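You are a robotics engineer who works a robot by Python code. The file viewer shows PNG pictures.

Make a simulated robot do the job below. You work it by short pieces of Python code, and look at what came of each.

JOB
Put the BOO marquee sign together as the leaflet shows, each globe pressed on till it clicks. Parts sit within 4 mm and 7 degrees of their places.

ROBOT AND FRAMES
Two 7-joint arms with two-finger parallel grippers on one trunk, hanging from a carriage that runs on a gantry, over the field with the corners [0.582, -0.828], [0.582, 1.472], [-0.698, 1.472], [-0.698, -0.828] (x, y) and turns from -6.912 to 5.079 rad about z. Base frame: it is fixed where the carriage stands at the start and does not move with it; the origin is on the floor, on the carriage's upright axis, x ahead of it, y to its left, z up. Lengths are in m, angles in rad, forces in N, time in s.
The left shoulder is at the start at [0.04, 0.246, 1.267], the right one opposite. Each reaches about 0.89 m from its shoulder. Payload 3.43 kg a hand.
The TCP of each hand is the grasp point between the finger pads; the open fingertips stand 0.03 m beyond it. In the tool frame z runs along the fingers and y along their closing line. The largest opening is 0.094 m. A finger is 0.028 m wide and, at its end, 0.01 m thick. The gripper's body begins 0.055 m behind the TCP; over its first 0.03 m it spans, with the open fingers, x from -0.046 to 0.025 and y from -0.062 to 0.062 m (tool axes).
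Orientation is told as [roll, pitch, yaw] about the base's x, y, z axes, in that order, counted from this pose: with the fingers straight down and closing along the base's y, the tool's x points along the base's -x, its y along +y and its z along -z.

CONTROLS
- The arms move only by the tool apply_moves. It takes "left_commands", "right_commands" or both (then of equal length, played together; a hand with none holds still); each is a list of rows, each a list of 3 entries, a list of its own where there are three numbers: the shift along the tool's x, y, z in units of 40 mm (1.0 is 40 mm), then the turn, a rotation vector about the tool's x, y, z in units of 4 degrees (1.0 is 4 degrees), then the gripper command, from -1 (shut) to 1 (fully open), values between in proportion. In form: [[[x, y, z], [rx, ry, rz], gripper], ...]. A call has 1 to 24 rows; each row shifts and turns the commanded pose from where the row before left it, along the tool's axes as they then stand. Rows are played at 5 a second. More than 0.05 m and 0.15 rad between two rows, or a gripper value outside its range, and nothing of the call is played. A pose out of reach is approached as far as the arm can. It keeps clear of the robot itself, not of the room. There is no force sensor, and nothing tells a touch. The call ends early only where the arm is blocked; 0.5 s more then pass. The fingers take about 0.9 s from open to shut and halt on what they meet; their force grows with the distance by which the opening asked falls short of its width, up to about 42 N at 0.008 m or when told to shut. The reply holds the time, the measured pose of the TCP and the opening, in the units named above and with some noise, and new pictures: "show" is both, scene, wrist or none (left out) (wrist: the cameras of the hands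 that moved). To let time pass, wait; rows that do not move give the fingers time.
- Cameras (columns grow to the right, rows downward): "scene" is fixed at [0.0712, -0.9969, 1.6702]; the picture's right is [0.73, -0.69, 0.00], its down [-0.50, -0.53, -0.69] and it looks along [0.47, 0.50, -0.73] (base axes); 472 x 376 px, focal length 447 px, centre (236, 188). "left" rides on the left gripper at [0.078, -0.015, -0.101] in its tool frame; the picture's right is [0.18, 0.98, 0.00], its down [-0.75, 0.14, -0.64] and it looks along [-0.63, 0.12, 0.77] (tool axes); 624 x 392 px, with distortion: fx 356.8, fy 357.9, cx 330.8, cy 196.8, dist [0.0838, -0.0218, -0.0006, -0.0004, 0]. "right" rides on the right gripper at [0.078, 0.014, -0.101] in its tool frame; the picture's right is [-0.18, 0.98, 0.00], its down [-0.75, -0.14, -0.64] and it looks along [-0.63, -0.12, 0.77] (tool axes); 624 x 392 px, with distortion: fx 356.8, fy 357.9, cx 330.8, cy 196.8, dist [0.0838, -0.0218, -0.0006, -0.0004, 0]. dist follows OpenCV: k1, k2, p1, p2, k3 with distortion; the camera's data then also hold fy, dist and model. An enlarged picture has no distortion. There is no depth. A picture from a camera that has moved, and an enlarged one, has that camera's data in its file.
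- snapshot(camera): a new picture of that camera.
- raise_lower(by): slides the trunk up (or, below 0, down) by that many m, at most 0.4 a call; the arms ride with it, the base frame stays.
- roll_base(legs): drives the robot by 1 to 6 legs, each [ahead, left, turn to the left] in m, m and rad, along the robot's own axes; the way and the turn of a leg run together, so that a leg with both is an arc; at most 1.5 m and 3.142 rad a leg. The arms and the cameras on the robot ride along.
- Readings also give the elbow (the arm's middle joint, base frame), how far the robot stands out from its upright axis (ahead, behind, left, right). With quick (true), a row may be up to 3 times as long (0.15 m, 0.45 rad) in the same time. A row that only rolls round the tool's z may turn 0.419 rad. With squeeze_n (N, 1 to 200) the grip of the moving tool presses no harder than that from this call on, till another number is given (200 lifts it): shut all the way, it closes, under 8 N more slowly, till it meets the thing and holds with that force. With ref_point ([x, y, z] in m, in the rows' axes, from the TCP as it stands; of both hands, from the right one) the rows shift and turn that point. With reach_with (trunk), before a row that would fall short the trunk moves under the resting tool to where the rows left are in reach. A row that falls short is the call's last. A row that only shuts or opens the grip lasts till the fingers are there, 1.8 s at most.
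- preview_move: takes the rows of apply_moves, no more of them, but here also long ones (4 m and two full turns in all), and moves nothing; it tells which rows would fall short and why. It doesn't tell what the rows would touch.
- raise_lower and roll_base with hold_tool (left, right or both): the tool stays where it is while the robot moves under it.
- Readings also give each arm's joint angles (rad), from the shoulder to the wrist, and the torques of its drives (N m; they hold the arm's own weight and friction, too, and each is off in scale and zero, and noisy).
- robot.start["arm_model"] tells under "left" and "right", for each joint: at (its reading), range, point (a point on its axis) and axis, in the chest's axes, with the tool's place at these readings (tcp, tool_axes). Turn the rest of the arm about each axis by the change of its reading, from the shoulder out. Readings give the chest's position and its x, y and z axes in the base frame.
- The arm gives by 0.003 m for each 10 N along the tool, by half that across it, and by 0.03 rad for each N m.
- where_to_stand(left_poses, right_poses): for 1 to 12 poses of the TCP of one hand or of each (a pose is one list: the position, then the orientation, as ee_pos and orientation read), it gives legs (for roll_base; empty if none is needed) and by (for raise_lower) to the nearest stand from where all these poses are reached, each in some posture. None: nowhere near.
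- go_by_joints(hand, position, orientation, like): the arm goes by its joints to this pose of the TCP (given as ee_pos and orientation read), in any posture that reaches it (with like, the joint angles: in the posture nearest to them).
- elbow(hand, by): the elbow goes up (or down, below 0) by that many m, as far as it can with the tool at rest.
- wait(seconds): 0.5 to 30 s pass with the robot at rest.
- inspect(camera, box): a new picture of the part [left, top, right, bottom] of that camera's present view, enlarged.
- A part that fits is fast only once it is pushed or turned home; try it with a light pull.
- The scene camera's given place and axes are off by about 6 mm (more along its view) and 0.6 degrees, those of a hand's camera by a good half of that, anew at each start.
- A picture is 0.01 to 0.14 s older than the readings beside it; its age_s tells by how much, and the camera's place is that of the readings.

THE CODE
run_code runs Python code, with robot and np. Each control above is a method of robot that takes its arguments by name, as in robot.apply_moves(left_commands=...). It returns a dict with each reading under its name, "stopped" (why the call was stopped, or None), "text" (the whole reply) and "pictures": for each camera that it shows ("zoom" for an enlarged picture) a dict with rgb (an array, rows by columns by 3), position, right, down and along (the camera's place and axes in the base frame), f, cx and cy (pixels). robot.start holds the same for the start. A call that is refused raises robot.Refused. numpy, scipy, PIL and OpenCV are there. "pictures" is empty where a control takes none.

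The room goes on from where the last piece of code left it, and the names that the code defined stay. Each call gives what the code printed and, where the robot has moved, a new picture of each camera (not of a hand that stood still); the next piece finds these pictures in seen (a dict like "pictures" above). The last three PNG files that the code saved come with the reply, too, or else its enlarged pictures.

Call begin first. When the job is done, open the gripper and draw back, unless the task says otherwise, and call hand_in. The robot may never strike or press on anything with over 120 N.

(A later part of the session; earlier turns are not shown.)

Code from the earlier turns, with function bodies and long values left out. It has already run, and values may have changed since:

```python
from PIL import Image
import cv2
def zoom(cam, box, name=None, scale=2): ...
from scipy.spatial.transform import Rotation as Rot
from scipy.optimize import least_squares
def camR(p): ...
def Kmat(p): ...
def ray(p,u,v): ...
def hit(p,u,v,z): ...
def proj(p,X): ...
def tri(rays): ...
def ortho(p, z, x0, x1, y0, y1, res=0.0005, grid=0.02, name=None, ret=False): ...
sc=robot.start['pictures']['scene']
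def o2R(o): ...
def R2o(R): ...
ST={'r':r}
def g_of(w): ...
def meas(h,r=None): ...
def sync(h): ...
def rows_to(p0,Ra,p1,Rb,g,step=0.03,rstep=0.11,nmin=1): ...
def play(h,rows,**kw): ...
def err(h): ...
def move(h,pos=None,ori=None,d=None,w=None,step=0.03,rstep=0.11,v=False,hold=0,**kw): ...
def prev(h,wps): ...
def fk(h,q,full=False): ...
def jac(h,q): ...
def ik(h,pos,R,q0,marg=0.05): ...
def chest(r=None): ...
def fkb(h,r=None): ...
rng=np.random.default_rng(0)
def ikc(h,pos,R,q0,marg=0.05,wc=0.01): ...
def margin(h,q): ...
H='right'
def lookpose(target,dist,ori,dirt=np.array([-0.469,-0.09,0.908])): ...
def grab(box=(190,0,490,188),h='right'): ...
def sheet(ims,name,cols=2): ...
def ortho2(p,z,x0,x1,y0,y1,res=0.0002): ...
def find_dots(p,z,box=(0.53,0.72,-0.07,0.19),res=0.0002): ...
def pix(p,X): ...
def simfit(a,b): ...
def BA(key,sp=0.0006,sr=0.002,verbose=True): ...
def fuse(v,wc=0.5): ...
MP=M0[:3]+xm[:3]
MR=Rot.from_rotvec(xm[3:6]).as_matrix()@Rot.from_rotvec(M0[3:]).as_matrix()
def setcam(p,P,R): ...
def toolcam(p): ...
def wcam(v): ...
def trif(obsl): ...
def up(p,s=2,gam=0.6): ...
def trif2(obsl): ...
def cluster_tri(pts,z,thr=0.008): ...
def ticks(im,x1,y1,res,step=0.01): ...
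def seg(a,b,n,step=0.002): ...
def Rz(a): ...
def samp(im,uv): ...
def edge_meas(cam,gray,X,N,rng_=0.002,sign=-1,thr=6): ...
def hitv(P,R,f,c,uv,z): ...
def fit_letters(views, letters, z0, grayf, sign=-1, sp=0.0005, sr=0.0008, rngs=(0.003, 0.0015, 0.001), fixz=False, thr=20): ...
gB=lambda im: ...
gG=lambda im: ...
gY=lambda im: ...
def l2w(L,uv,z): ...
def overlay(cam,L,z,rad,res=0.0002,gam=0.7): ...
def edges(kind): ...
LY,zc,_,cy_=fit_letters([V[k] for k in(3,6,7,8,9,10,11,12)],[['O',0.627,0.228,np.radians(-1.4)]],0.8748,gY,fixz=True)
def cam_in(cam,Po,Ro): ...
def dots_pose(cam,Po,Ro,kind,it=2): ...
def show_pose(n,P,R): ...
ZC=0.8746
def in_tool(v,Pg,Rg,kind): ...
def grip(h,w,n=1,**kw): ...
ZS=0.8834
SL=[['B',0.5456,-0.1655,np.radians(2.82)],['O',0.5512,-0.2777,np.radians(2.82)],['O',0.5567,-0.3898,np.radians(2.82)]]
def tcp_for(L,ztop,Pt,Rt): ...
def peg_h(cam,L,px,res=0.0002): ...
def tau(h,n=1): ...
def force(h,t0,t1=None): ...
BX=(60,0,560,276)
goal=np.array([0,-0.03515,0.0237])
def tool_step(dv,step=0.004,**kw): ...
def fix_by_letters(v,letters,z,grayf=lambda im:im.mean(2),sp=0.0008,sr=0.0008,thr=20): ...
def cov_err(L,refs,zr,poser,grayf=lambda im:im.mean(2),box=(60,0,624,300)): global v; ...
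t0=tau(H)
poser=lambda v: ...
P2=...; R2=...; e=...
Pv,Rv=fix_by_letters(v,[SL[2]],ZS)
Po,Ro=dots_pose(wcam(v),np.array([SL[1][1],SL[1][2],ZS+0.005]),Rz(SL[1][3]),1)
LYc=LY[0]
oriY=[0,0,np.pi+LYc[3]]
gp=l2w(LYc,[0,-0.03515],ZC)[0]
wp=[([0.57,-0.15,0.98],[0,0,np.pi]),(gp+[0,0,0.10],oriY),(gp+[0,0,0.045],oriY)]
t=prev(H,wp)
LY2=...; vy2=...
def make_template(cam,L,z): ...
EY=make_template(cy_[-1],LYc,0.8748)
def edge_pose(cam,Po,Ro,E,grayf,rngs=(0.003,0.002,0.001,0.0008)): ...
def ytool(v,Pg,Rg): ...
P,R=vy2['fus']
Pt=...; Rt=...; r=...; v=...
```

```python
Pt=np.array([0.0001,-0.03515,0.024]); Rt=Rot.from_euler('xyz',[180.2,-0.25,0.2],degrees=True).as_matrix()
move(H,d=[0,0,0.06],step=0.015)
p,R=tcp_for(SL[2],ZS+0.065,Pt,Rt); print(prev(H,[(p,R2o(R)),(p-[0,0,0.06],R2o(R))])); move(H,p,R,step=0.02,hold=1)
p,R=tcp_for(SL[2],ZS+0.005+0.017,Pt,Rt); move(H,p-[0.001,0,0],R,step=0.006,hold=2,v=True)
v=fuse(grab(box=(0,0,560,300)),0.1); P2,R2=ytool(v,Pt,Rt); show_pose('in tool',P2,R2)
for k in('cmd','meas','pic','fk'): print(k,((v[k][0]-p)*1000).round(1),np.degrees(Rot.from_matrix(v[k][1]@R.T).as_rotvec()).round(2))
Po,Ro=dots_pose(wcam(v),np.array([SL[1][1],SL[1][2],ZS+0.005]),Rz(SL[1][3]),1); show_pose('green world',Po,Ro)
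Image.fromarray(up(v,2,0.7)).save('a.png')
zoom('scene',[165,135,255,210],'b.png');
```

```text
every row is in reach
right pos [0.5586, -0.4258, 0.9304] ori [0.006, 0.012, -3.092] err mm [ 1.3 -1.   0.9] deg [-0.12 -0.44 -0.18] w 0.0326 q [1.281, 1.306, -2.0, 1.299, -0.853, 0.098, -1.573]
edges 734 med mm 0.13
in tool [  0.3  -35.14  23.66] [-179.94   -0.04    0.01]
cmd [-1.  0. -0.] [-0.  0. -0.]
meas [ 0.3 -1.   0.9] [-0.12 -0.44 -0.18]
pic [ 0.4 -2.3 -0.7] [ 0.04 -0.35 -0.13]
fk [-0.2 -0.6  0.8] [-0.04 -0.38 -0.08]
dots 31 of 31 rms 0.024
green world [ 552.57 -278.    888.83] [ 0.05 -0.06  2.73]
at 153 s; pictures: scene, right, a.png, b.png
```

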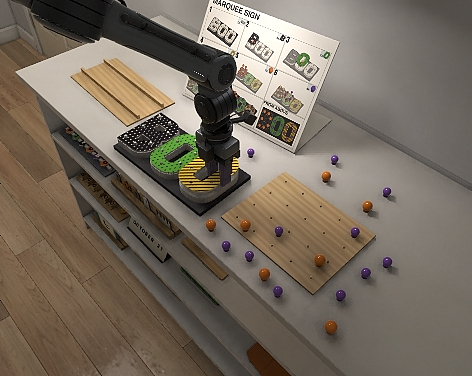

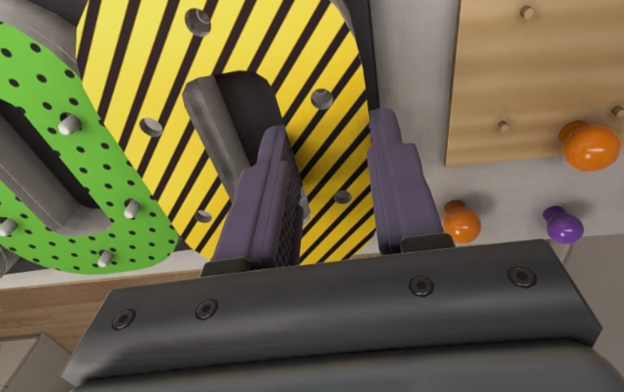

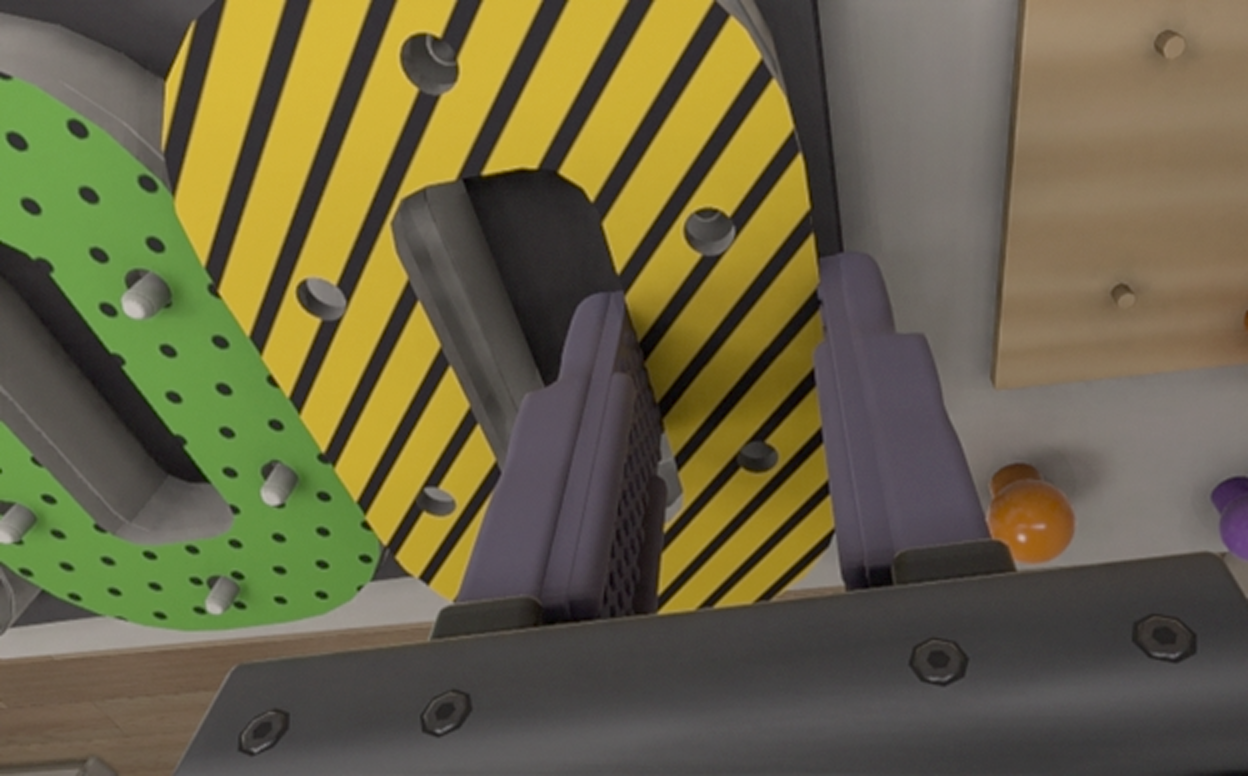

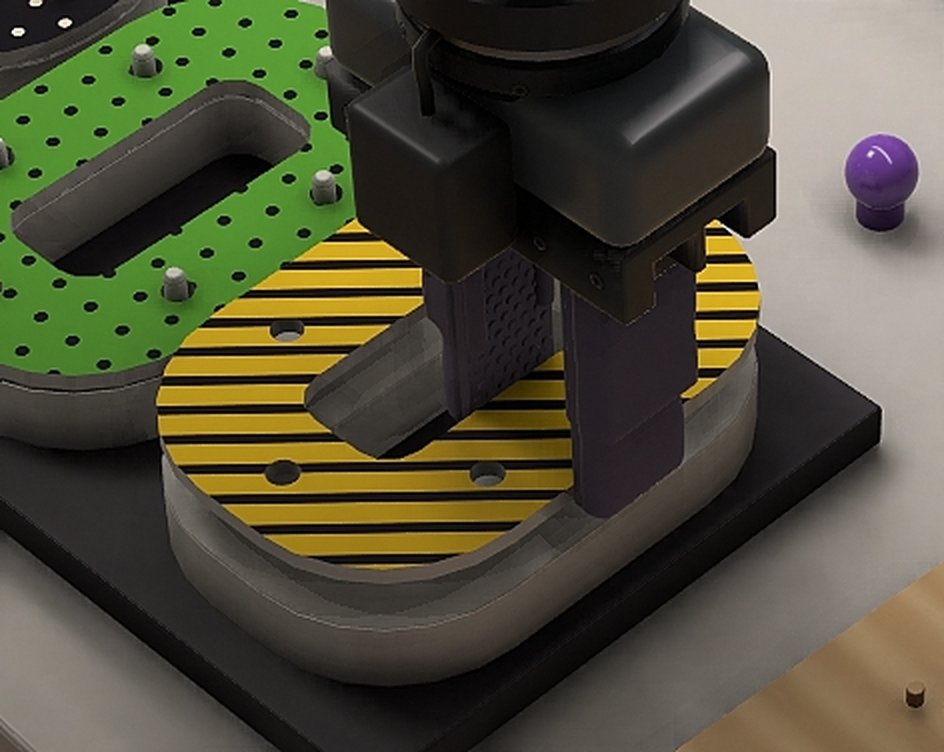

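```python
GREF=np.array([0.5523,-0.2774,0.8884])
Pt,Rt=P2,R2
def yerr():
    global v
    v=fuse(grab(box=(0,0,560,300)),0.1); P2,R2=ytool(v,Pt,Rt); P,R=v['fus']
    Po,Ro=dots_pose(wcam(v),GREF,Rz(SL[1][3]),1); P=P+(GREF-Po)
    e=P+R@P2-[SL[2][1],SL[2][2],ZS+0.005]
    print('   cover err mm',(e*1000).round(2),'corr',((GREF-Po)*1000).round(2),'rot',np.degrees(Rot.from_matrix(R@R2@Rz(SL[2][3]).T).as_rotvec()).round(2),'slip',((P2-Pt)*1000).round(2),'F',force(H,t0).round(1))
    return e,P2,R2
t0=tau(H)
e,P2,R2=yerr()
for k in range(9):
    if abs(P2[2]-Pt[2])>0.0009 or np.abs(Rot.from_matrix(R2@Rt.T).as_rotvec()).max()>0.015 or e[2]<0.0028: break
    dz=min(0.003,e[2]-0.0018) if (np.linalg.norm(e[:2])<0.0009 or e[2]<0.009 or e[2]>0.0145) else 0
    move(H,d=[-0.6*e[0],-0.6*e[1],-dz],step=0.002,hold=1)
    e,P2,R2=yerr()
Image.fromarray(up(v,2,0.7)).save('a.png')
zoom('scene',[165,135,255,210],'b.png');
```

```text
edges 731 med mm 0.128
dots 31 of 31 rms 0.025
   cover err mm [ 0.38 -0.92 16.96] corr [-0.26  0.58 -0.42] rot [-0.18 -0.61  0.05] slip [ 0.01  0.   -0.01] F [0. 0. 0.]
edges 733 med mm 0.124
dots 32 of 32 rms 0.028
   cover err mm [ 0.63 -0.54 13.76] corr [-0.41  0.21 -0.13] rot [-0.23 -0.57  0.07] slip [ 0.   -0.    0.02] F [ 0.1 -0.5 -2.2]
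edges 735 med mm 0.128
dots 33 of 33 rms 0.025
   cover err mm [-0.25  0.07 10.46] corr [-0.31  0.37 -0.68] rot [-0.27 -0.55  0.02] slip [ 0.   -0.01  0.04] F [ 1.  -0.8 -3.3]
edges 736 med mm 0.135
dots 32 of 32 rms 0.027
   cover err mm [-1.04  0.03  7.04] corr [-0.61 -0.71 -0.94] rot [ 0.2  -0.16 -0.14] slip [-0.67 -0.14  0.72] F [ 0.7 -0.9 -3.1]
edges 735 med mm 0.138
dots 33 of 33 rms 0.029
   cover err mm [0.26 0.09 3.92] corr [-0.36  0.25 -0.8 ] rot [ 0.21 -0.12 -0.11] slip [-0.65 -0.13  0.71] F [-0.5 -0.7 -0.5]
edges 724 med mm 0.131
dots 33 of 33 rms 0.032
   cover err mm [-0.12  0.15  1.55] corr [-0.58  0.22 -0.69] rot [ 0.16 -0.2  -0.13] slip [-0.66 -0.14  0.72] F [ 0.4 -0.9 -2.4]
at 157 s; pictures: scene, right, a.png, b.png
```

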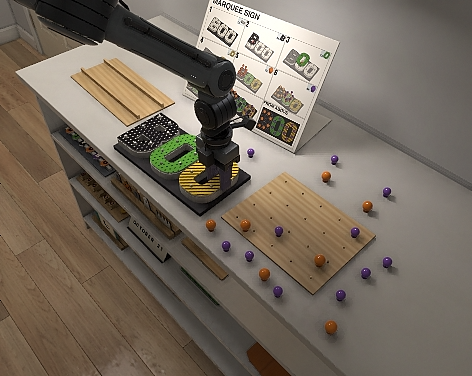

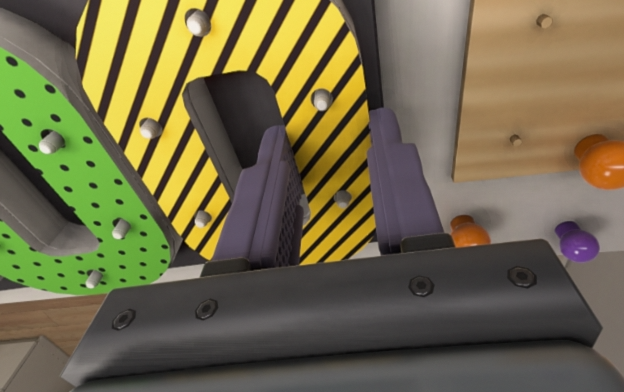

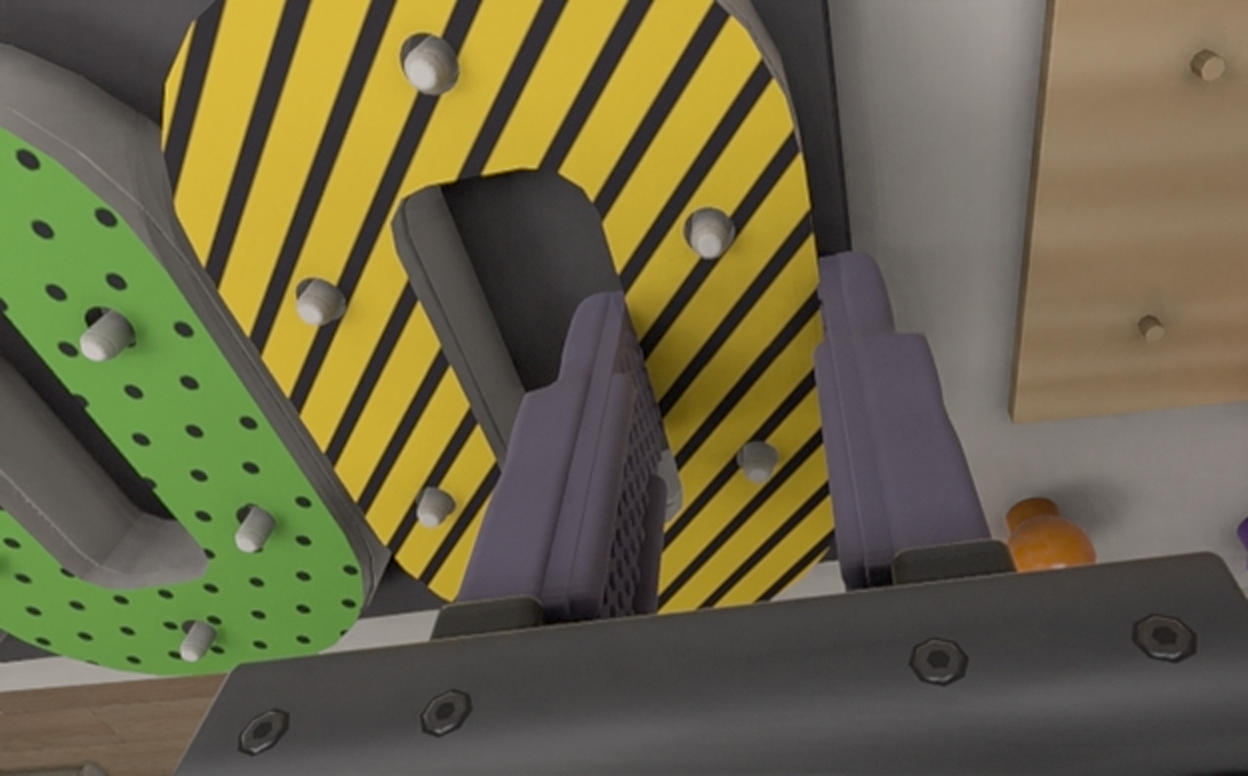

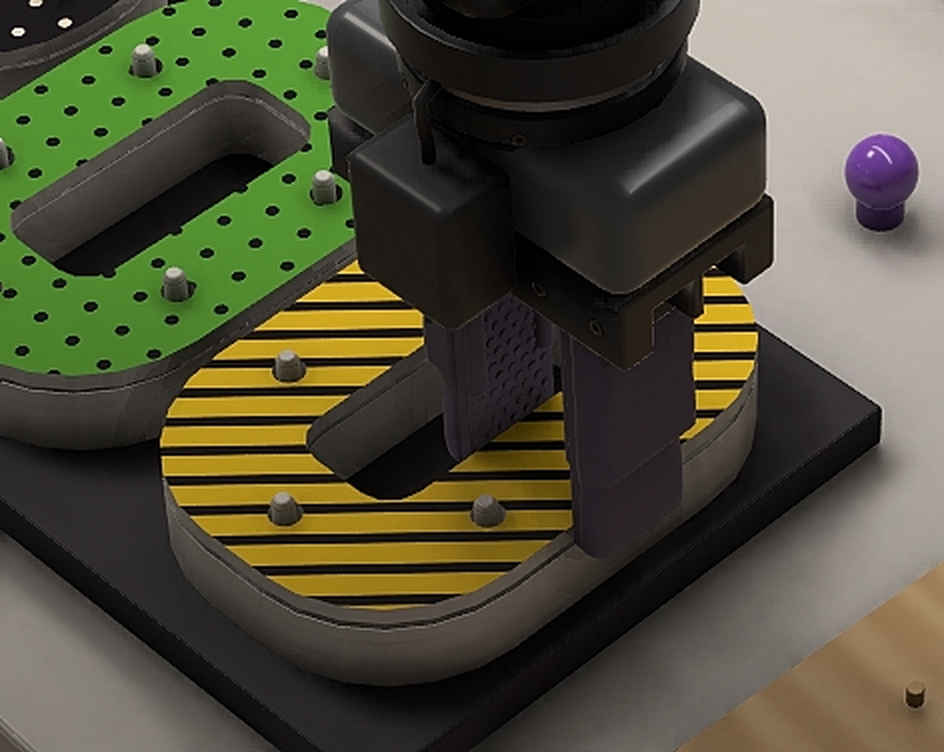

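```python
r=grip(H,0.043); r=robot.wait(seconds=0.5); ST['r']=r
move(H,d=[0,0,0.02],step=0.005); move(H,d=[0,0,0.07],step=0.015,hold=1)
zoom('scene',[108,105,258,222],'b.png')
move(H,[0.56,-0.25,1.03],[0,0,1.57],w=0.094)
def roll(dx,dy):
    r0=ST['r']; r=robot.roll_base(legs=[[dx,dy,0]]); ST['r']=r
    print(r['stopped'],r['robot x, y, heading'],r['chest position'],r['right_ee_pos'])
    sync('left'); sync('right'); return r
roll(0.04,-0.34)
print(ST['r']['text'])
```

```text
None [0.2279, -0.1543, -0.003] [0.23, -0.1528, 1.4266] [0.601, -0.591, 1.0299]
time_s: 166.9
left_ee_pos: [0.4796, 0.348, 1.1492]
left_orientation: [-0.003, -0.004, -0.007]
left_gripper_width: 0.0941
left_joint angles: [0.363, 2.065, -0.787, 2.283, -0.99, 0.119, 2.035]
left_joint torques: [3.88, 15.66, 6.0, -1.88, -0.09, -0.01, 0.01]
left_elbow: [0.2406, 0.4057, 1.5695]
right_ee_pos: [0.601, -0.591, 1.0299]
right_orientation: [-0.008, 0.004, 1.569]
right_gripper_width: 0.0937
right_joint angles: [1.328, 1.358, -1.721, 1.906, -1.215, -0.178, 0.524]
right_joint torques: [11.4, 3.56, 8.28, 1.09, -0.05, -0.06, 0.02]
right_elbow: [0.3692, -0.722, 1.3976]
trunk travel left (down, up): [-0.66, 0.121]
robot x, y, heading: [0.2279, -0.1543, -0.003]
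stands out: [0.432, 0.094, 0.631, 0.641]
chest position: [0.23, -0.1528, 1.4266]
chest axes: [[1.0, 0.0, 0.0], [0.0, 1.0, -0.0001], [0.0, 0.0001, 1.0]]
at 167 s; pictures: scene, right, left, b.png
```

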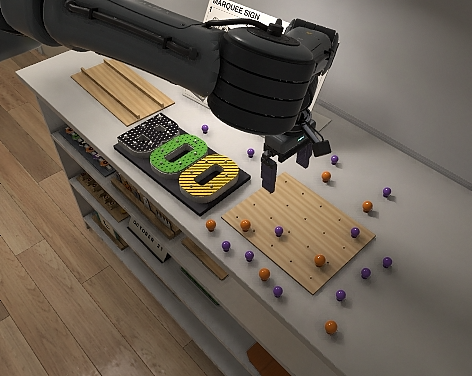

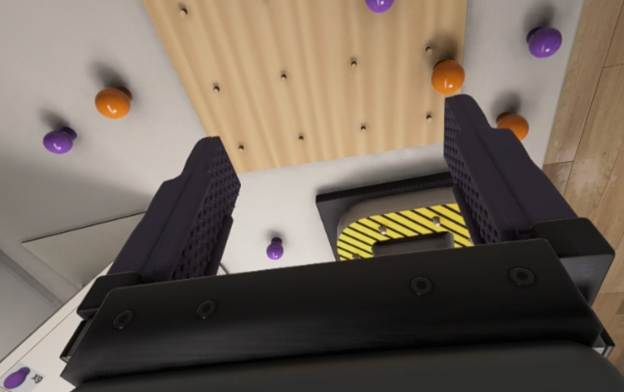

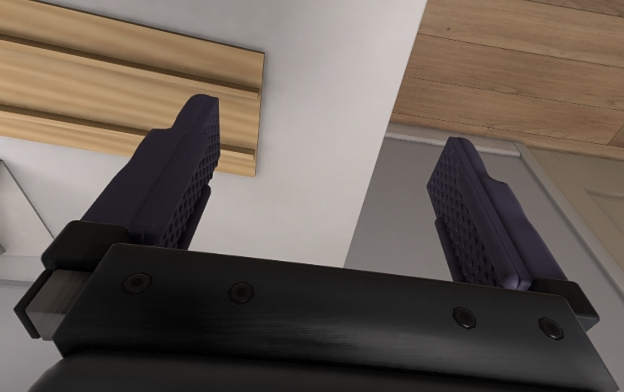

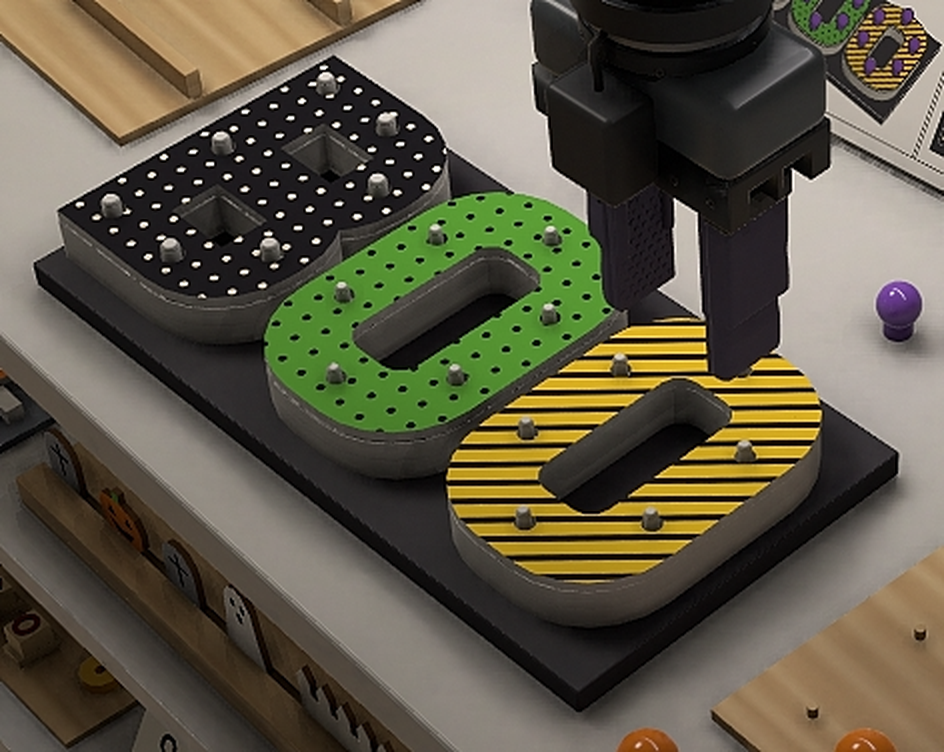

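```python
GP={'O':[(326,176),(368,206),(211,225),(245,225),(320,260),(264,273),(331,327)],'P':[(205,128),(250,152),(335,160),(387,191),(355,232),(278,231),(226,245),(249,256),(278,291),(340,295),(366,273),(387,262)]}
G=[]
for k in 'OP':
    for u,v_ in GP[k]:
        X=hit(sc,u+.5,v_+.5,0.875)+[-0.006,-0.01,0]; G.append(dict(kind=k,pos=X)); print(len(G)-1,k,X)
VG=[]
views4=[((0.48,-0.56,0.87),0.30,(0,0,1.57)),((0.48,-0.56,0.87),0.27,(0,0,0.6)),((0.5,-0.75,0.87),0.30,(0,0,0.3)),((0.5,-0.75,0.87),0.30,(0,0,1.57)),((0.64,-0.77,0.87),0.30,(0,0,1.2)),((0.64,-0.77,0.87),0.30,(0,0,0.0)),((0.78,-0.64,0.87),0.32,(0,0,0.0)),((0.76,-0.62,0.87),0.30,(0,0,1.0))]
for v_ in views4: print(lookpose(*v_),prev(H,[(lookpose(*v_),v_[2])]))
```

```text
0 O [ 0.7729 -0.589   0.875 ]
1 O [ 0.7663 -0.7197  0.875 ]
2 O [ 0.4604 -0.5086  0.875 ]
3 O [ 0.5164 -0.5616  0.875 ]
4 O [ 0.5658 -0.7386  0.875 ]
5 O [ 0.4565 -0.6793  0.875 ]
6 O [ 0.463 -0.849  0.875]
7 P [ 0.6763 -0.2373  0.875 ]
8 P [ 0.6975 -0.3946  0.875 ]
9 P [ 0.836  -0.5682  0.875 ]
10 P [ 0.84   -0.7231  0.875 ]
11 P [ 0.681  -0.7448  0.875 ]
12 P [ 0.5581 -0.6246  0.875 ]
13 P [ 0.4475 -0.5729  0.875 ]
14 P [ 0.4637 -0.6278  0.875 ]
15 P [ 0.4467 -0.7279  0.875 ]
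16 P [ 0.5298 -0.819   0.875 ]
17 P [ 0.6099 -0.8245  0.875 ]
18 P [ 0.6647 -0.8391  0.875 ]
[ 0.4676 -0.6191  1.0345] every row is in reach
[ 0.437  -0.5777  1.008 ] every row is in reach
[ 0.4399 -0.7557  1.0345] every row is in reach
[ 0.4876 -0.8091  1.0345] every row is in reach
[ 0.6071 -0.8207  1.0345] every row is in reach
[ 0.5809 -0.7577  1.0345] every row is in reach
[ 0.7117 -0.6259  1.0522] every row is in reach
[ 0.7177 -0.6631  1.0345] every row is in reach
at 167 s; pictures: scene
```

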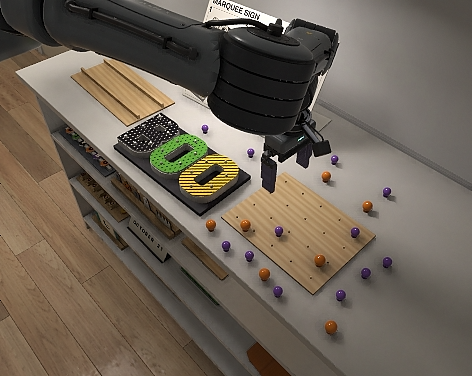

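```python
for v_ in views4:
    move(H,lookpose(*v_),v_[2],v=True,hold=2); VG.append(grab(box=(90,0,570,260)))
sheet(VG,'a.png',2)
```

```text
right pos [0.4672, -0.6192, 1.035] ori [-0.003, -0.001, 1.567] err mm [-0.4 -0.1  0.5] deg [ 0.06 -0.17 -0.17] w 0.0937 q [1.22, 1.752, -1.726, 2.224, -1.124, -0.243, 0.414]
right pos [0.4366, -0.5763, 1.0077] ori [0.001, -0.003, 0.597] err mm [-0.4  1.4 -0.3] deg [ 0.14 -0.11 -0.17] w 0.0937 q [1.126, 1.721, -1.784, 2.325, -1.018, -0.375, 1.463]
right pos [0.4405, -0.7547, 1.0345] ori [0.007, 0.0, 0.304] err mm [ 0.6  1.  -0. ] deg [0.38 0.12 0.23] w 0.0937 q [1.246, 1.904, -1.742, 1.902, -1.086, -0.044, 1.244]
right pos [0.4864, -0.8093, 1.0328] ori [-0.003, -0.003, 1.567] err mm [-1.2 -0.2 -1.7] deg [ 0.17 -0.17 -0.17] w 0.0937 q [1.082, 1.758, -1.566, 1.628, -1.089, 0.065, -0.112]
right pos [0.6061, -0.8207, 1.0342] ori [0.006, -0.003, 1.199] err mm [-1.  -0.  -0.3] deg [ 0.28  0.26 -0.06] w 0.0937 q [1.141, 1.407, -1.438, 1.194, -1.281, 0.045, 0.161]
right pos [0.5802, -0.7561, 1.0335] ori [0.001, 0.003, -0.004] err mm [-0.7  1.6 -1. ] deg [ 0.06  0.17 -0.23] w 0.0937 q [1.018, 1.522, -1.354, 1.555, -1.236, -0.021, 1.6]
right pos [0.7116, -0.6266, 1.0522] ori [0.0, 0.005, -0.002] err mm [-0.1 -0.7 -0. ] deg [ 0.    0.29 -0.11] w 0.0937 q [1.358, 1.122, -1.553, 1.445, -1.391, -0.068, 1.888]
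right pos [0.7172, -0.6641, 1.0334] ori [0.001, -0.001, 0.997] err mm [-0.5 -1.  -1.1] deg [ 0.08  0.02 -0.17] w 0.0937 q [1.412, 1.11, -1.705, 1.312, -1.286, 0.003, 0.78]
at 185 s; pictures: scene, right, a.png
```

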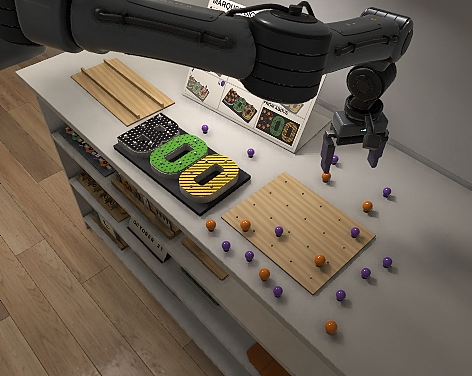

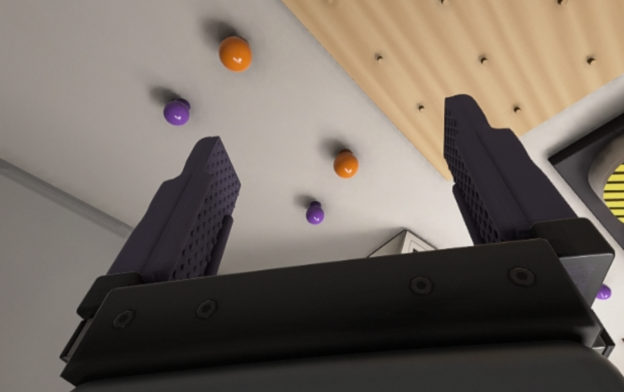

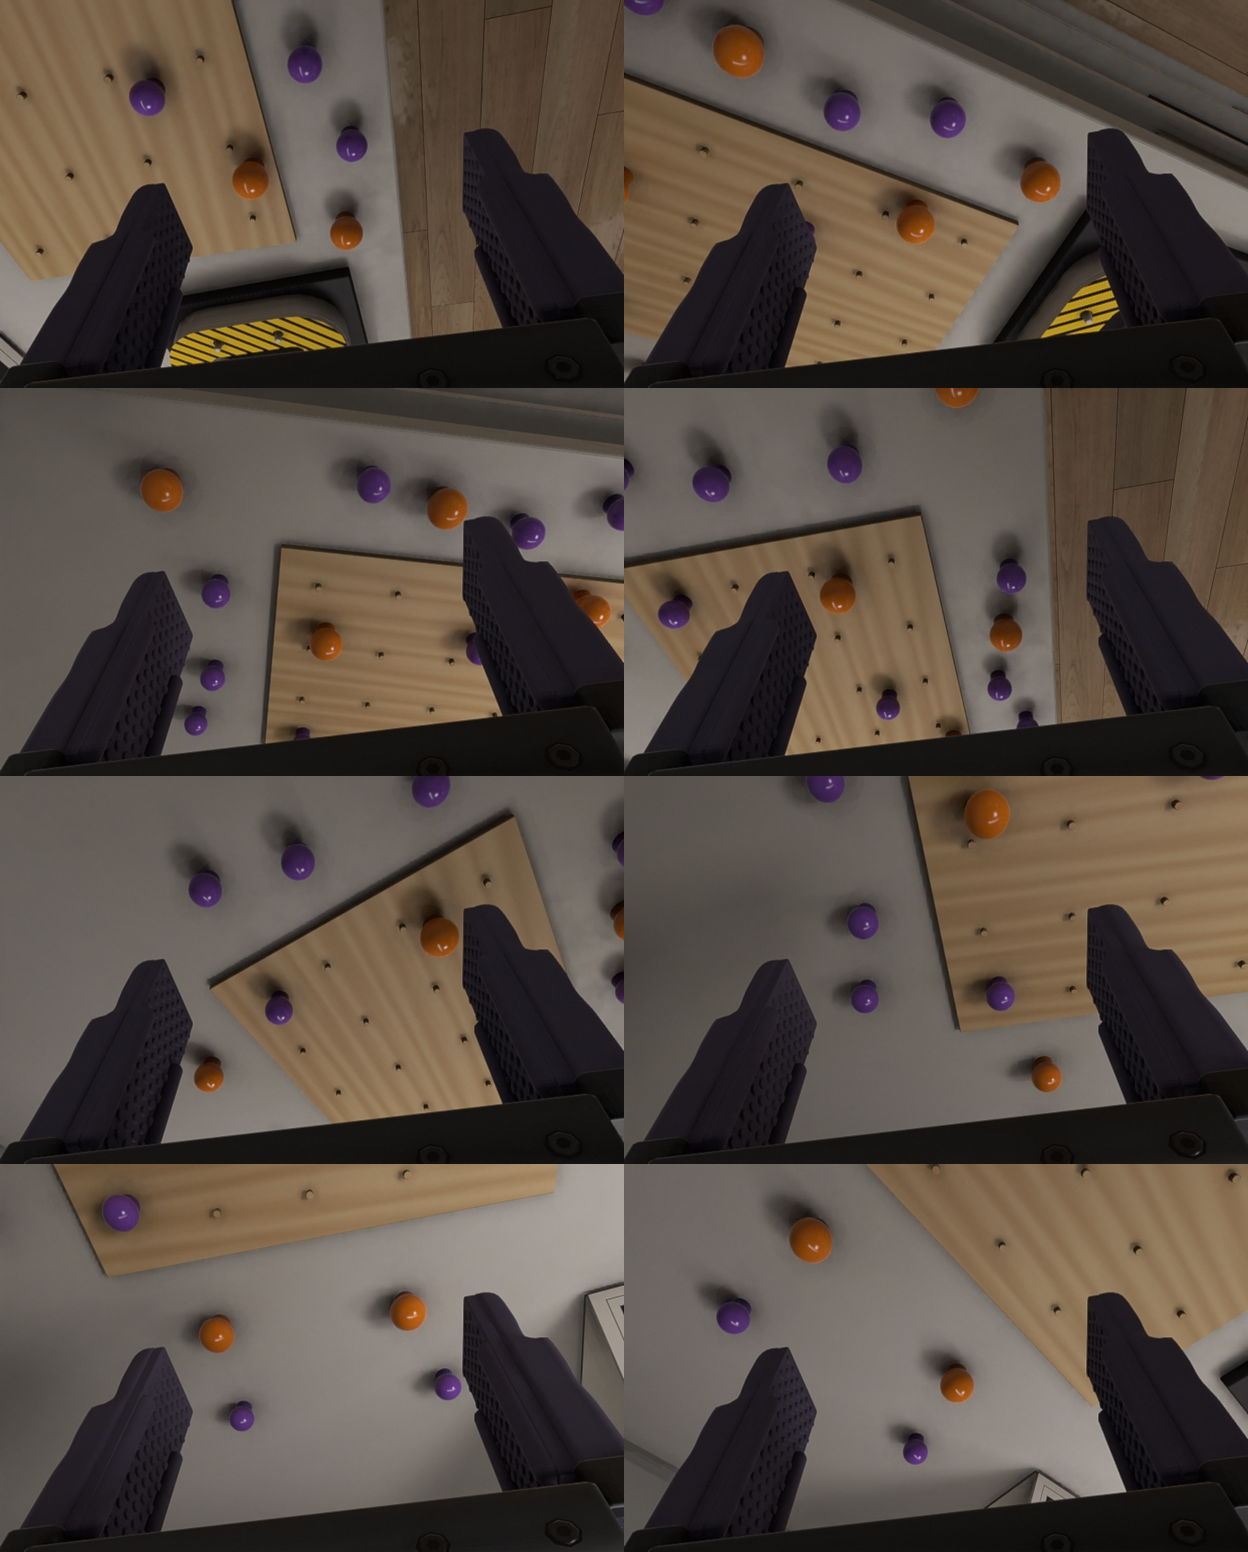

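```python
def cmeas(rgb,kind):
    im=rgb.astype(float); s=im.sum(2)+15
    return (im[...,0]-im[...,2])/s-0.42 if kind=='O' else (im[...,2]-im[...,1])/s-0.17
def lin(rgb,kind):
    im=rgb.astype(float)
    return (im[...,0]-2.2*im[...,2]) if kind=='O' else (im[...,2]-1.25*im[...,1])*2
RAD={'O':0.0125,'P':0.0105}
def sphere_obs(cam,X,kind,down=np.array([0,0,-1.]),search=0.008,excl=55,dbg=False,minpts=20):
    o=np.array(cam['position']); cm=cmeas(cam['rgb'],kind); ln=lin(cam['rgb'],kind); Hh,W=cm.shape
    d=X-o; D=np.linalg.norm(d); d=d/D
    if (camR(cam).T@d)[2]<0.3: return None
    r=RAD[kind]/D; an=np.radians(np.arange(0,360,3.)); 
    for it,w in enumerate((search,0.003,0.0012)):
        e1=down-d*(down@d); e1/=np.linalg.norm(e1); e2=np.cross(d,e1)
        keep=np.abs((np.degrees(an)+180)%360-180)>excl
        U=np.cos(an)[:,None]*e1+np.sin(an)[:,None]*e2; ts=r+np.linspace(-min(w,RAD[kind]*0.9),w,81)/D
        uv=proj(cam,(o+d+ts[None,:,None]*U[:,None]).reshape(-1,3)).reshape(len(an),-1,2)
        ins=(uv[...,0]>1)&(uv[...,0]<W-1)&(uv[...,1]>1)&(uv[...,1]<Hh-1)
        pc=samp(cm,uv); pl_=samp(ln,uv); pts=[]
        for i in np.nonzero(keep)[0]:
            k=np.nonzero((pc[i,:-1]>0)&(pc[i,1:]<=0))[0]
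            if len(k)==0: continue
            k=k[np.argmin(np.abs(ts[k]-r))]
            if not ins[i,min(k+3,80)]: continue
            t=ts[k]+(ts[1]-ts[0])*pc[i,k]/(pc[i,k]-pc[i,k+1]); pts.append((t*np.cos(an[i]),t*np.sin(an[i])))
        if len(pts)<minpts: return None
        pts=np.array(pts); sc_=max(0.00012/D,0.25/cam['f'])
        best=None
        for _ in range(60):
            q=pts[rng.choice(len(pts),3,replace=False)]; A=np.c_[2*q,np.ones(3)]
            if abs(np.linalg.det(A))<1e-9: continue
            s=np.linalg.solve(A,(q*q).sum(1)); rr=np.sqrt(s[2]+s[0]**2+s[1]**2)
            if abs(rr*D/RAD[kind]-1)>0.15: continue
            n=(np.abs(np.linalg.norm(pts-s[:2],axis=1)-rr)<2*sc_).sum()
            if best is None or n>best[0]: best=(n,np.r_[s[:2],rr])
        if best is None: return None
        s=least_squares(lambda x:(np.linalg.norm(pts-x[:2],axis=1)-x[2])/sc_,best[1],loss='cauchy',x_scale=1e-3)
        d=d+s.x[0]*e1+s.x[1]*e2; d/=np.linalg.norm(d); r=s.x[2]
    n=int((np.abs(s.fun)<2).sum())
    return dict(o=o,d=d,sin=r/np.sqrt(1+r*r),n=n)
CG=[wcam(fuse(v,0.2)) for v in VG]
for i,g in enumerate(G):
    ob=[sphere_obs(c,g['pos'],g['kind']) for c in CG]; ob=[o for o in ob if o and o['n']>62]
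    if len(ob)>=2:
        X,e=tri([(o['o'],o['d']) for o in ob]); g['X']=X
        print(i,g['kind'],X,(X-g['pos'])[:2]*1000,'res',(np.array(e)*1000).round(1),'R',[round(o['sin']*np.linalg.norm(X-o['o'])*1000,2) for o in ob])
    else: print(i,g['kind'],len(ob),[o['o']+o['d']*RAD[g['kind']]/o['sin'] for o in ob])
```

```text
0 O 1 [array([ 0.814 , -0.539 ,  0.7976])]
1 O 1 [array([ 0.8301, -0.6592,  0.7981])]
2 O [ 0.4685 -0.4979  0.8678] [ 8.0808 10.6931] res [0.5 0.5] R [np.float64(10.26), np.float64(10.3)]
3 O [ 0.5223 -0.5548  0.8732] [5.9726 6.7131] res [0.4 0.4] R [np.float64(10.71), np.float64(10.84)]
4 O [ 0.571  -0.7305  0.8737] [5.1692 8.1162] res [0.2 0.4 0.3] R [np.float64(10.59), np.float64(10.79), np.float64(10.82)]
5 O [ 0.4644 -0.673   0.8685] [7.9107 6.2996] res [0.2 0.2] R [np.float64(10.35), np.float64(10.23)]
6 O 0 []
7 P 0 []
8 P 0 []
9 P 0 []
10 P 1 [array([ 0.8902, -0.7081,  0.8099])]
11 P [ 0.6882 -0.7347  0.8729] [ 7.2362 10.1369] res [0.3 0.3] R [np.float64(8.28), np.float64(8.51)]
12 P [ 0.5659 -0.6168  0.872 ] [7.8654 7.8491] res [0.1 0.1] R [np.float64(8.51), np.float64(7.98)]
13 P 1 [array([ 0.4755, -0.5531,  0.8169])]
14 P [ 0.4746 -0.6171  0.8664] [10.8757 10.7279] res [0.3 0.3] R [np.float64(8.77), np.float64(8.49)]
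15 P [ 0.4562 -0.7185  0.8671] [9.5523 9.4263] res [0.1 0.1] R [np.float64(8.69), np.float64(8.64)]
16 P [ 0.5415 -0.8097  0.8675] [11.7018  9.2976] res [0.1 0.1] R [np.float64(8.64), np.float64(8.74)]
17 P 1 [array([ 0.651 , -0.7971,  0.8127])]
18 P 1 [array([ 0.7008, -0.8144,  0.811 ])]
at 185 s; pictures: none, as the robot has not moved
```

```python
RAD={'O':0.0106,'P':0.0088}
for i,g in enumerate(G):
    X0=g.get('X',g['pos']+[0.008,0.009,-0.007])
    ob=[sphere_obs(c,X0,g['kind']) for c in CG]; ob=[o for o in ob if o and o['n']>55]
    if len(ob)>=2:
        X,e=tri([(o['o'],o['d']) for o in ob]); g['X']=X
        print(i,g['kind'],X,'res',(np.array(e)*1000).round(1),'R',[float(round(o['sin']*np.linalg.norm(X-o['o'])*1000,2)) for o in ob])
    elif ob:
        o=ob[0]; g['X']=o['o']+o['d']*(0.8678-o['o'][2])/o['d'][2]; print(i,g['kind'],'one',g['X'],o['sin']*np.linalg.norm(g['X']-o['o']))
    else: g['X']=X0; print(i,'none',X0)
def zoom_at(X,half=0.03,h='right',v=None):
    P,R=meas(h); cam=dict(f=356.8,fy=357.9,cx=330.8,cy=196.8,dist=np.array([0.0838,-0.0218,-0.0006,-0.0004,0])); cam=setcam(cam,P+R@MP,R@MR)
    u,v_=proj(cam,X)[0]; hw=max(52,half/np.linalg.norm(X-cam['position'])*357*1.59); hh=hw/1.59
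    u=np.clip(u,hw,624-hw); v_=np.clip(v_,hh,392-hh)
    return grab(box=(u-hw,v_-hh,u+hw,v_+hh))
a=zoom_at(G[0]['X'],0.02); b=zoom_at(G[9]['X'],0.02)
sheet([up(a,1,0.7),up(b,1,0.7)],'a.png')
for vv_,g in((a,G[0]),(b,G[9])):
    o=sphere_obs(wcam(fuse(vv_,0.2)),g['X'],g['kind']); print(o['n'],o['sin']*np.linalg.norm(g['X']-o['o']))
```

```text
0 O [ 0.7827 -0.577   0.8673] res [0.4 0.4] R [9.77, 9.95]
1 O [ 0.7758 -0.7067  0.868 ] res [0.5 0.5 0.1 0.1] R [9.95, 9.9, 10.07, 9.89]
2 O [ 0.4685 -0.4979  0.8678] res [0.5 0.5] R [10.26, 10.3]
3 O [ 0.5223 -0.5548  0.8732] res [0.4 0.4] R [10.71, 10.84]
4 O [ 0.5713 -0.7302  0.8733] res [0.3 0.6 0.2 0.6] R [10.6, 10.81, 10.84, 10.92]
5 O [ 0.4652 -0.6718  0.8669] res [1.  0.6 0.9] R [10.33, 10.42, 10.29]
6 O one [ 0.4736 -0.8396  0.8678] 0.010370404796890578
7 none [ 0.6843 -0.2283  0.868 ]
8 none [ 0.7055 -0.3856  0.868 ]
9 P [ 0.8488 -0.5516  0.8661] res [0.2 0.2] R [8.6, 8.49]
10 P [ 0.8512 -0.7111  0.8657] res [0.1 0.1] R [8.65, 8.72]
11 P [ 0.6884 -0.7346  0.8723] res [0.4 0.3 0.4 0.3] R [8.42, 8.3, 8.52, 8.83]
12 P [ 0.5659 -0.6168  0.872 ] res [0.1 0.1] R [8.51, 7.98]
13 P [ 0.4557 -0.5632  0.8663] res [0.5 0.5] R [8.73, 8.74]
14 P [ 0.4747 -0.6167  0.8659] res [0.3 0.8 0.5 0.5] R [8.79, 8.8, 8.51, 8.28]
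15 P [ 0.4562 -0.7185  0.8671] res [0.1 0.1] R [8.69, 8.64]
16 P [ 0.5422 -0.8094  0.8666] res [0.4 0.5 0.2 0.6] R [8.66, 8.77, 8.75, 8.87]
17 P [ 0.6217 -0.8128  0.8667] res [0.3 0.5 0.1 0.5] R [8.51, 8.77, 8.73, 8.85]
18 P [ 0.6775 -0.8279  0.8668] res [0.4 0.2 0.5] R [8.6, 8.72, 8.73]
57 0.010139709269436985
67 0.0090851277438722
at 185 s; pictures: a.png
```

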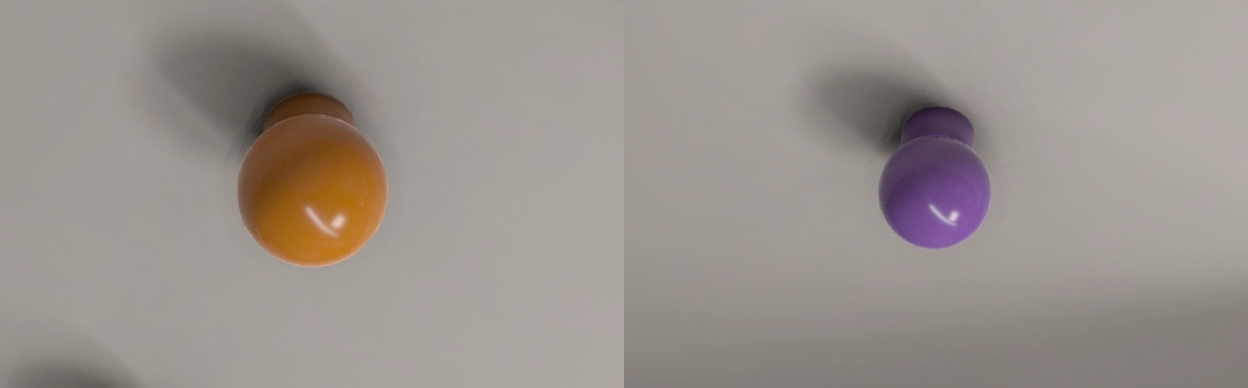

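```python
move(H,[0.6,-0.55,1.05],[0,0,1.2])
VP=[]
views5=[]
for j,os_ in ((2,[((0.1,0,1.57),0.22),((0,0.2,0.3),0.22),((0,-0.15,2.9),0.22)]),(1,[((0,-0.15,2.9),0.22),((0.1,0,1.57),0.22),((0,0.2,0.5),0.22)]),(0,[((0,0.2,0.7),0.22),((0.1,0,1.57),0.22),((0,-0.15,2.9),0.22)])):
    for o_,d_ in os_: views5.append(((SL[j][1],SL[j][2],0.89),d_,o_,j))
for v_ in views5:
    t=prev(H,[(lookpose(*v_[:3]),v_[2])])
    if not t.startswith('every'): print(v_,t); continue
    move(H,lookpose(*v_[:3]),v_[2],v=True,hold=2); g_=grab(box=(150,0,530,240)); g_['j']=v_[3]; VP.append(g_)
sheet(VP,'a.png',3)
```

```text
right pos [0.5607, -0.4107, 0.9817] ori [0.106, -0.002, 1.566] err mm [-0.1  1.7 -2.1] deg [ 0.12  0.34 -0.23] w 0.0937 q [1.265, 0.951, -1.784, 2.054, -1.285, -0.276, 1.079]
right pos [0.5522, -0.3851, 0.9856] ori [0.005, 0.202, 0.295] err mm [ 0.4  0.7 -0.7] deg [ 0.23  0.19 -0.34] w 0.0937 q [1.384, 0.789, -1.941, 2.012, -1.286, -0.169, 2.487]
right pos [0.5894, -0.4025, 0.9775] ori [-0.004, -0.15, 2.9] err mm [-1.3  1.1 -1.8] deg [ 0.22 -0.05 -0.03] w 0.0937 q [1.555, 0.82, -2.152, 1.95, -1.051, -0.073, -0.255]
right pos [0.5861, -0.2925, 0.979] ori [-0.002, -0.148, 2.898] err mm [ 0.9 -1.  -0.3] deg [ 0.08 -0.14 -0.13] w 0.0937 q [1.478, 0.541, -2.04, 1.913, -1.1, -0.094, 0.005]
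right pos [0.5553, -0.2996, 0.9825] ori [0.098, 0.001, 1.57] err mm [ 0.   0.7 -1.3] deg [-0.06 -0.11  0.  ] w 0.0937 q [1.356, 0.6, -1.915, 2.021, -1.239, -0.262, 1.396]
right pos [0.5449, -0.2729, 0.985] ori [-0.002, 0.202, 0.495] err mm [-0.7  1.8 -1.3] deg [-0.15  0.05 -0.26] w 0.0937 q [1.426, 0.412, -1.99, 1.946, -1.278, -0.122, 2.601]
right pos [0.5385, -0.162, 0.9862] ori [-0.001, 0.198, 0.694] err mm [-1.   1.7 -0.1] deg [ 0.03 -0.12 -0.33] w 0.0937 q [1.452, 0.049, -2.007, 1.759, -1.264, -0.03, 2.583]
right pos [0.5503, -0.1871, 0.9832] ori [0.1, 0.0, 1.567] err mm [ 0.6  1.  -0.6] deg [ 0.   -0.   -0.17] w 0.0937 q [1.536, 0.175, -2.117, 1.895, -1.04, -0.101, 1.677]
right pos [0.5794, -0.1766, 0.9786] ori [0.001, -0.153, 2.898] err mm [-0.2  2.7 -0.7] deg [-0.01  0.18 -0.11] w 0.0937 q [1.627, 0.098, -2.262, 1.777, -0.841, 0.073, 0.305]
at 211 s; pictures: scene, right, a.png
```

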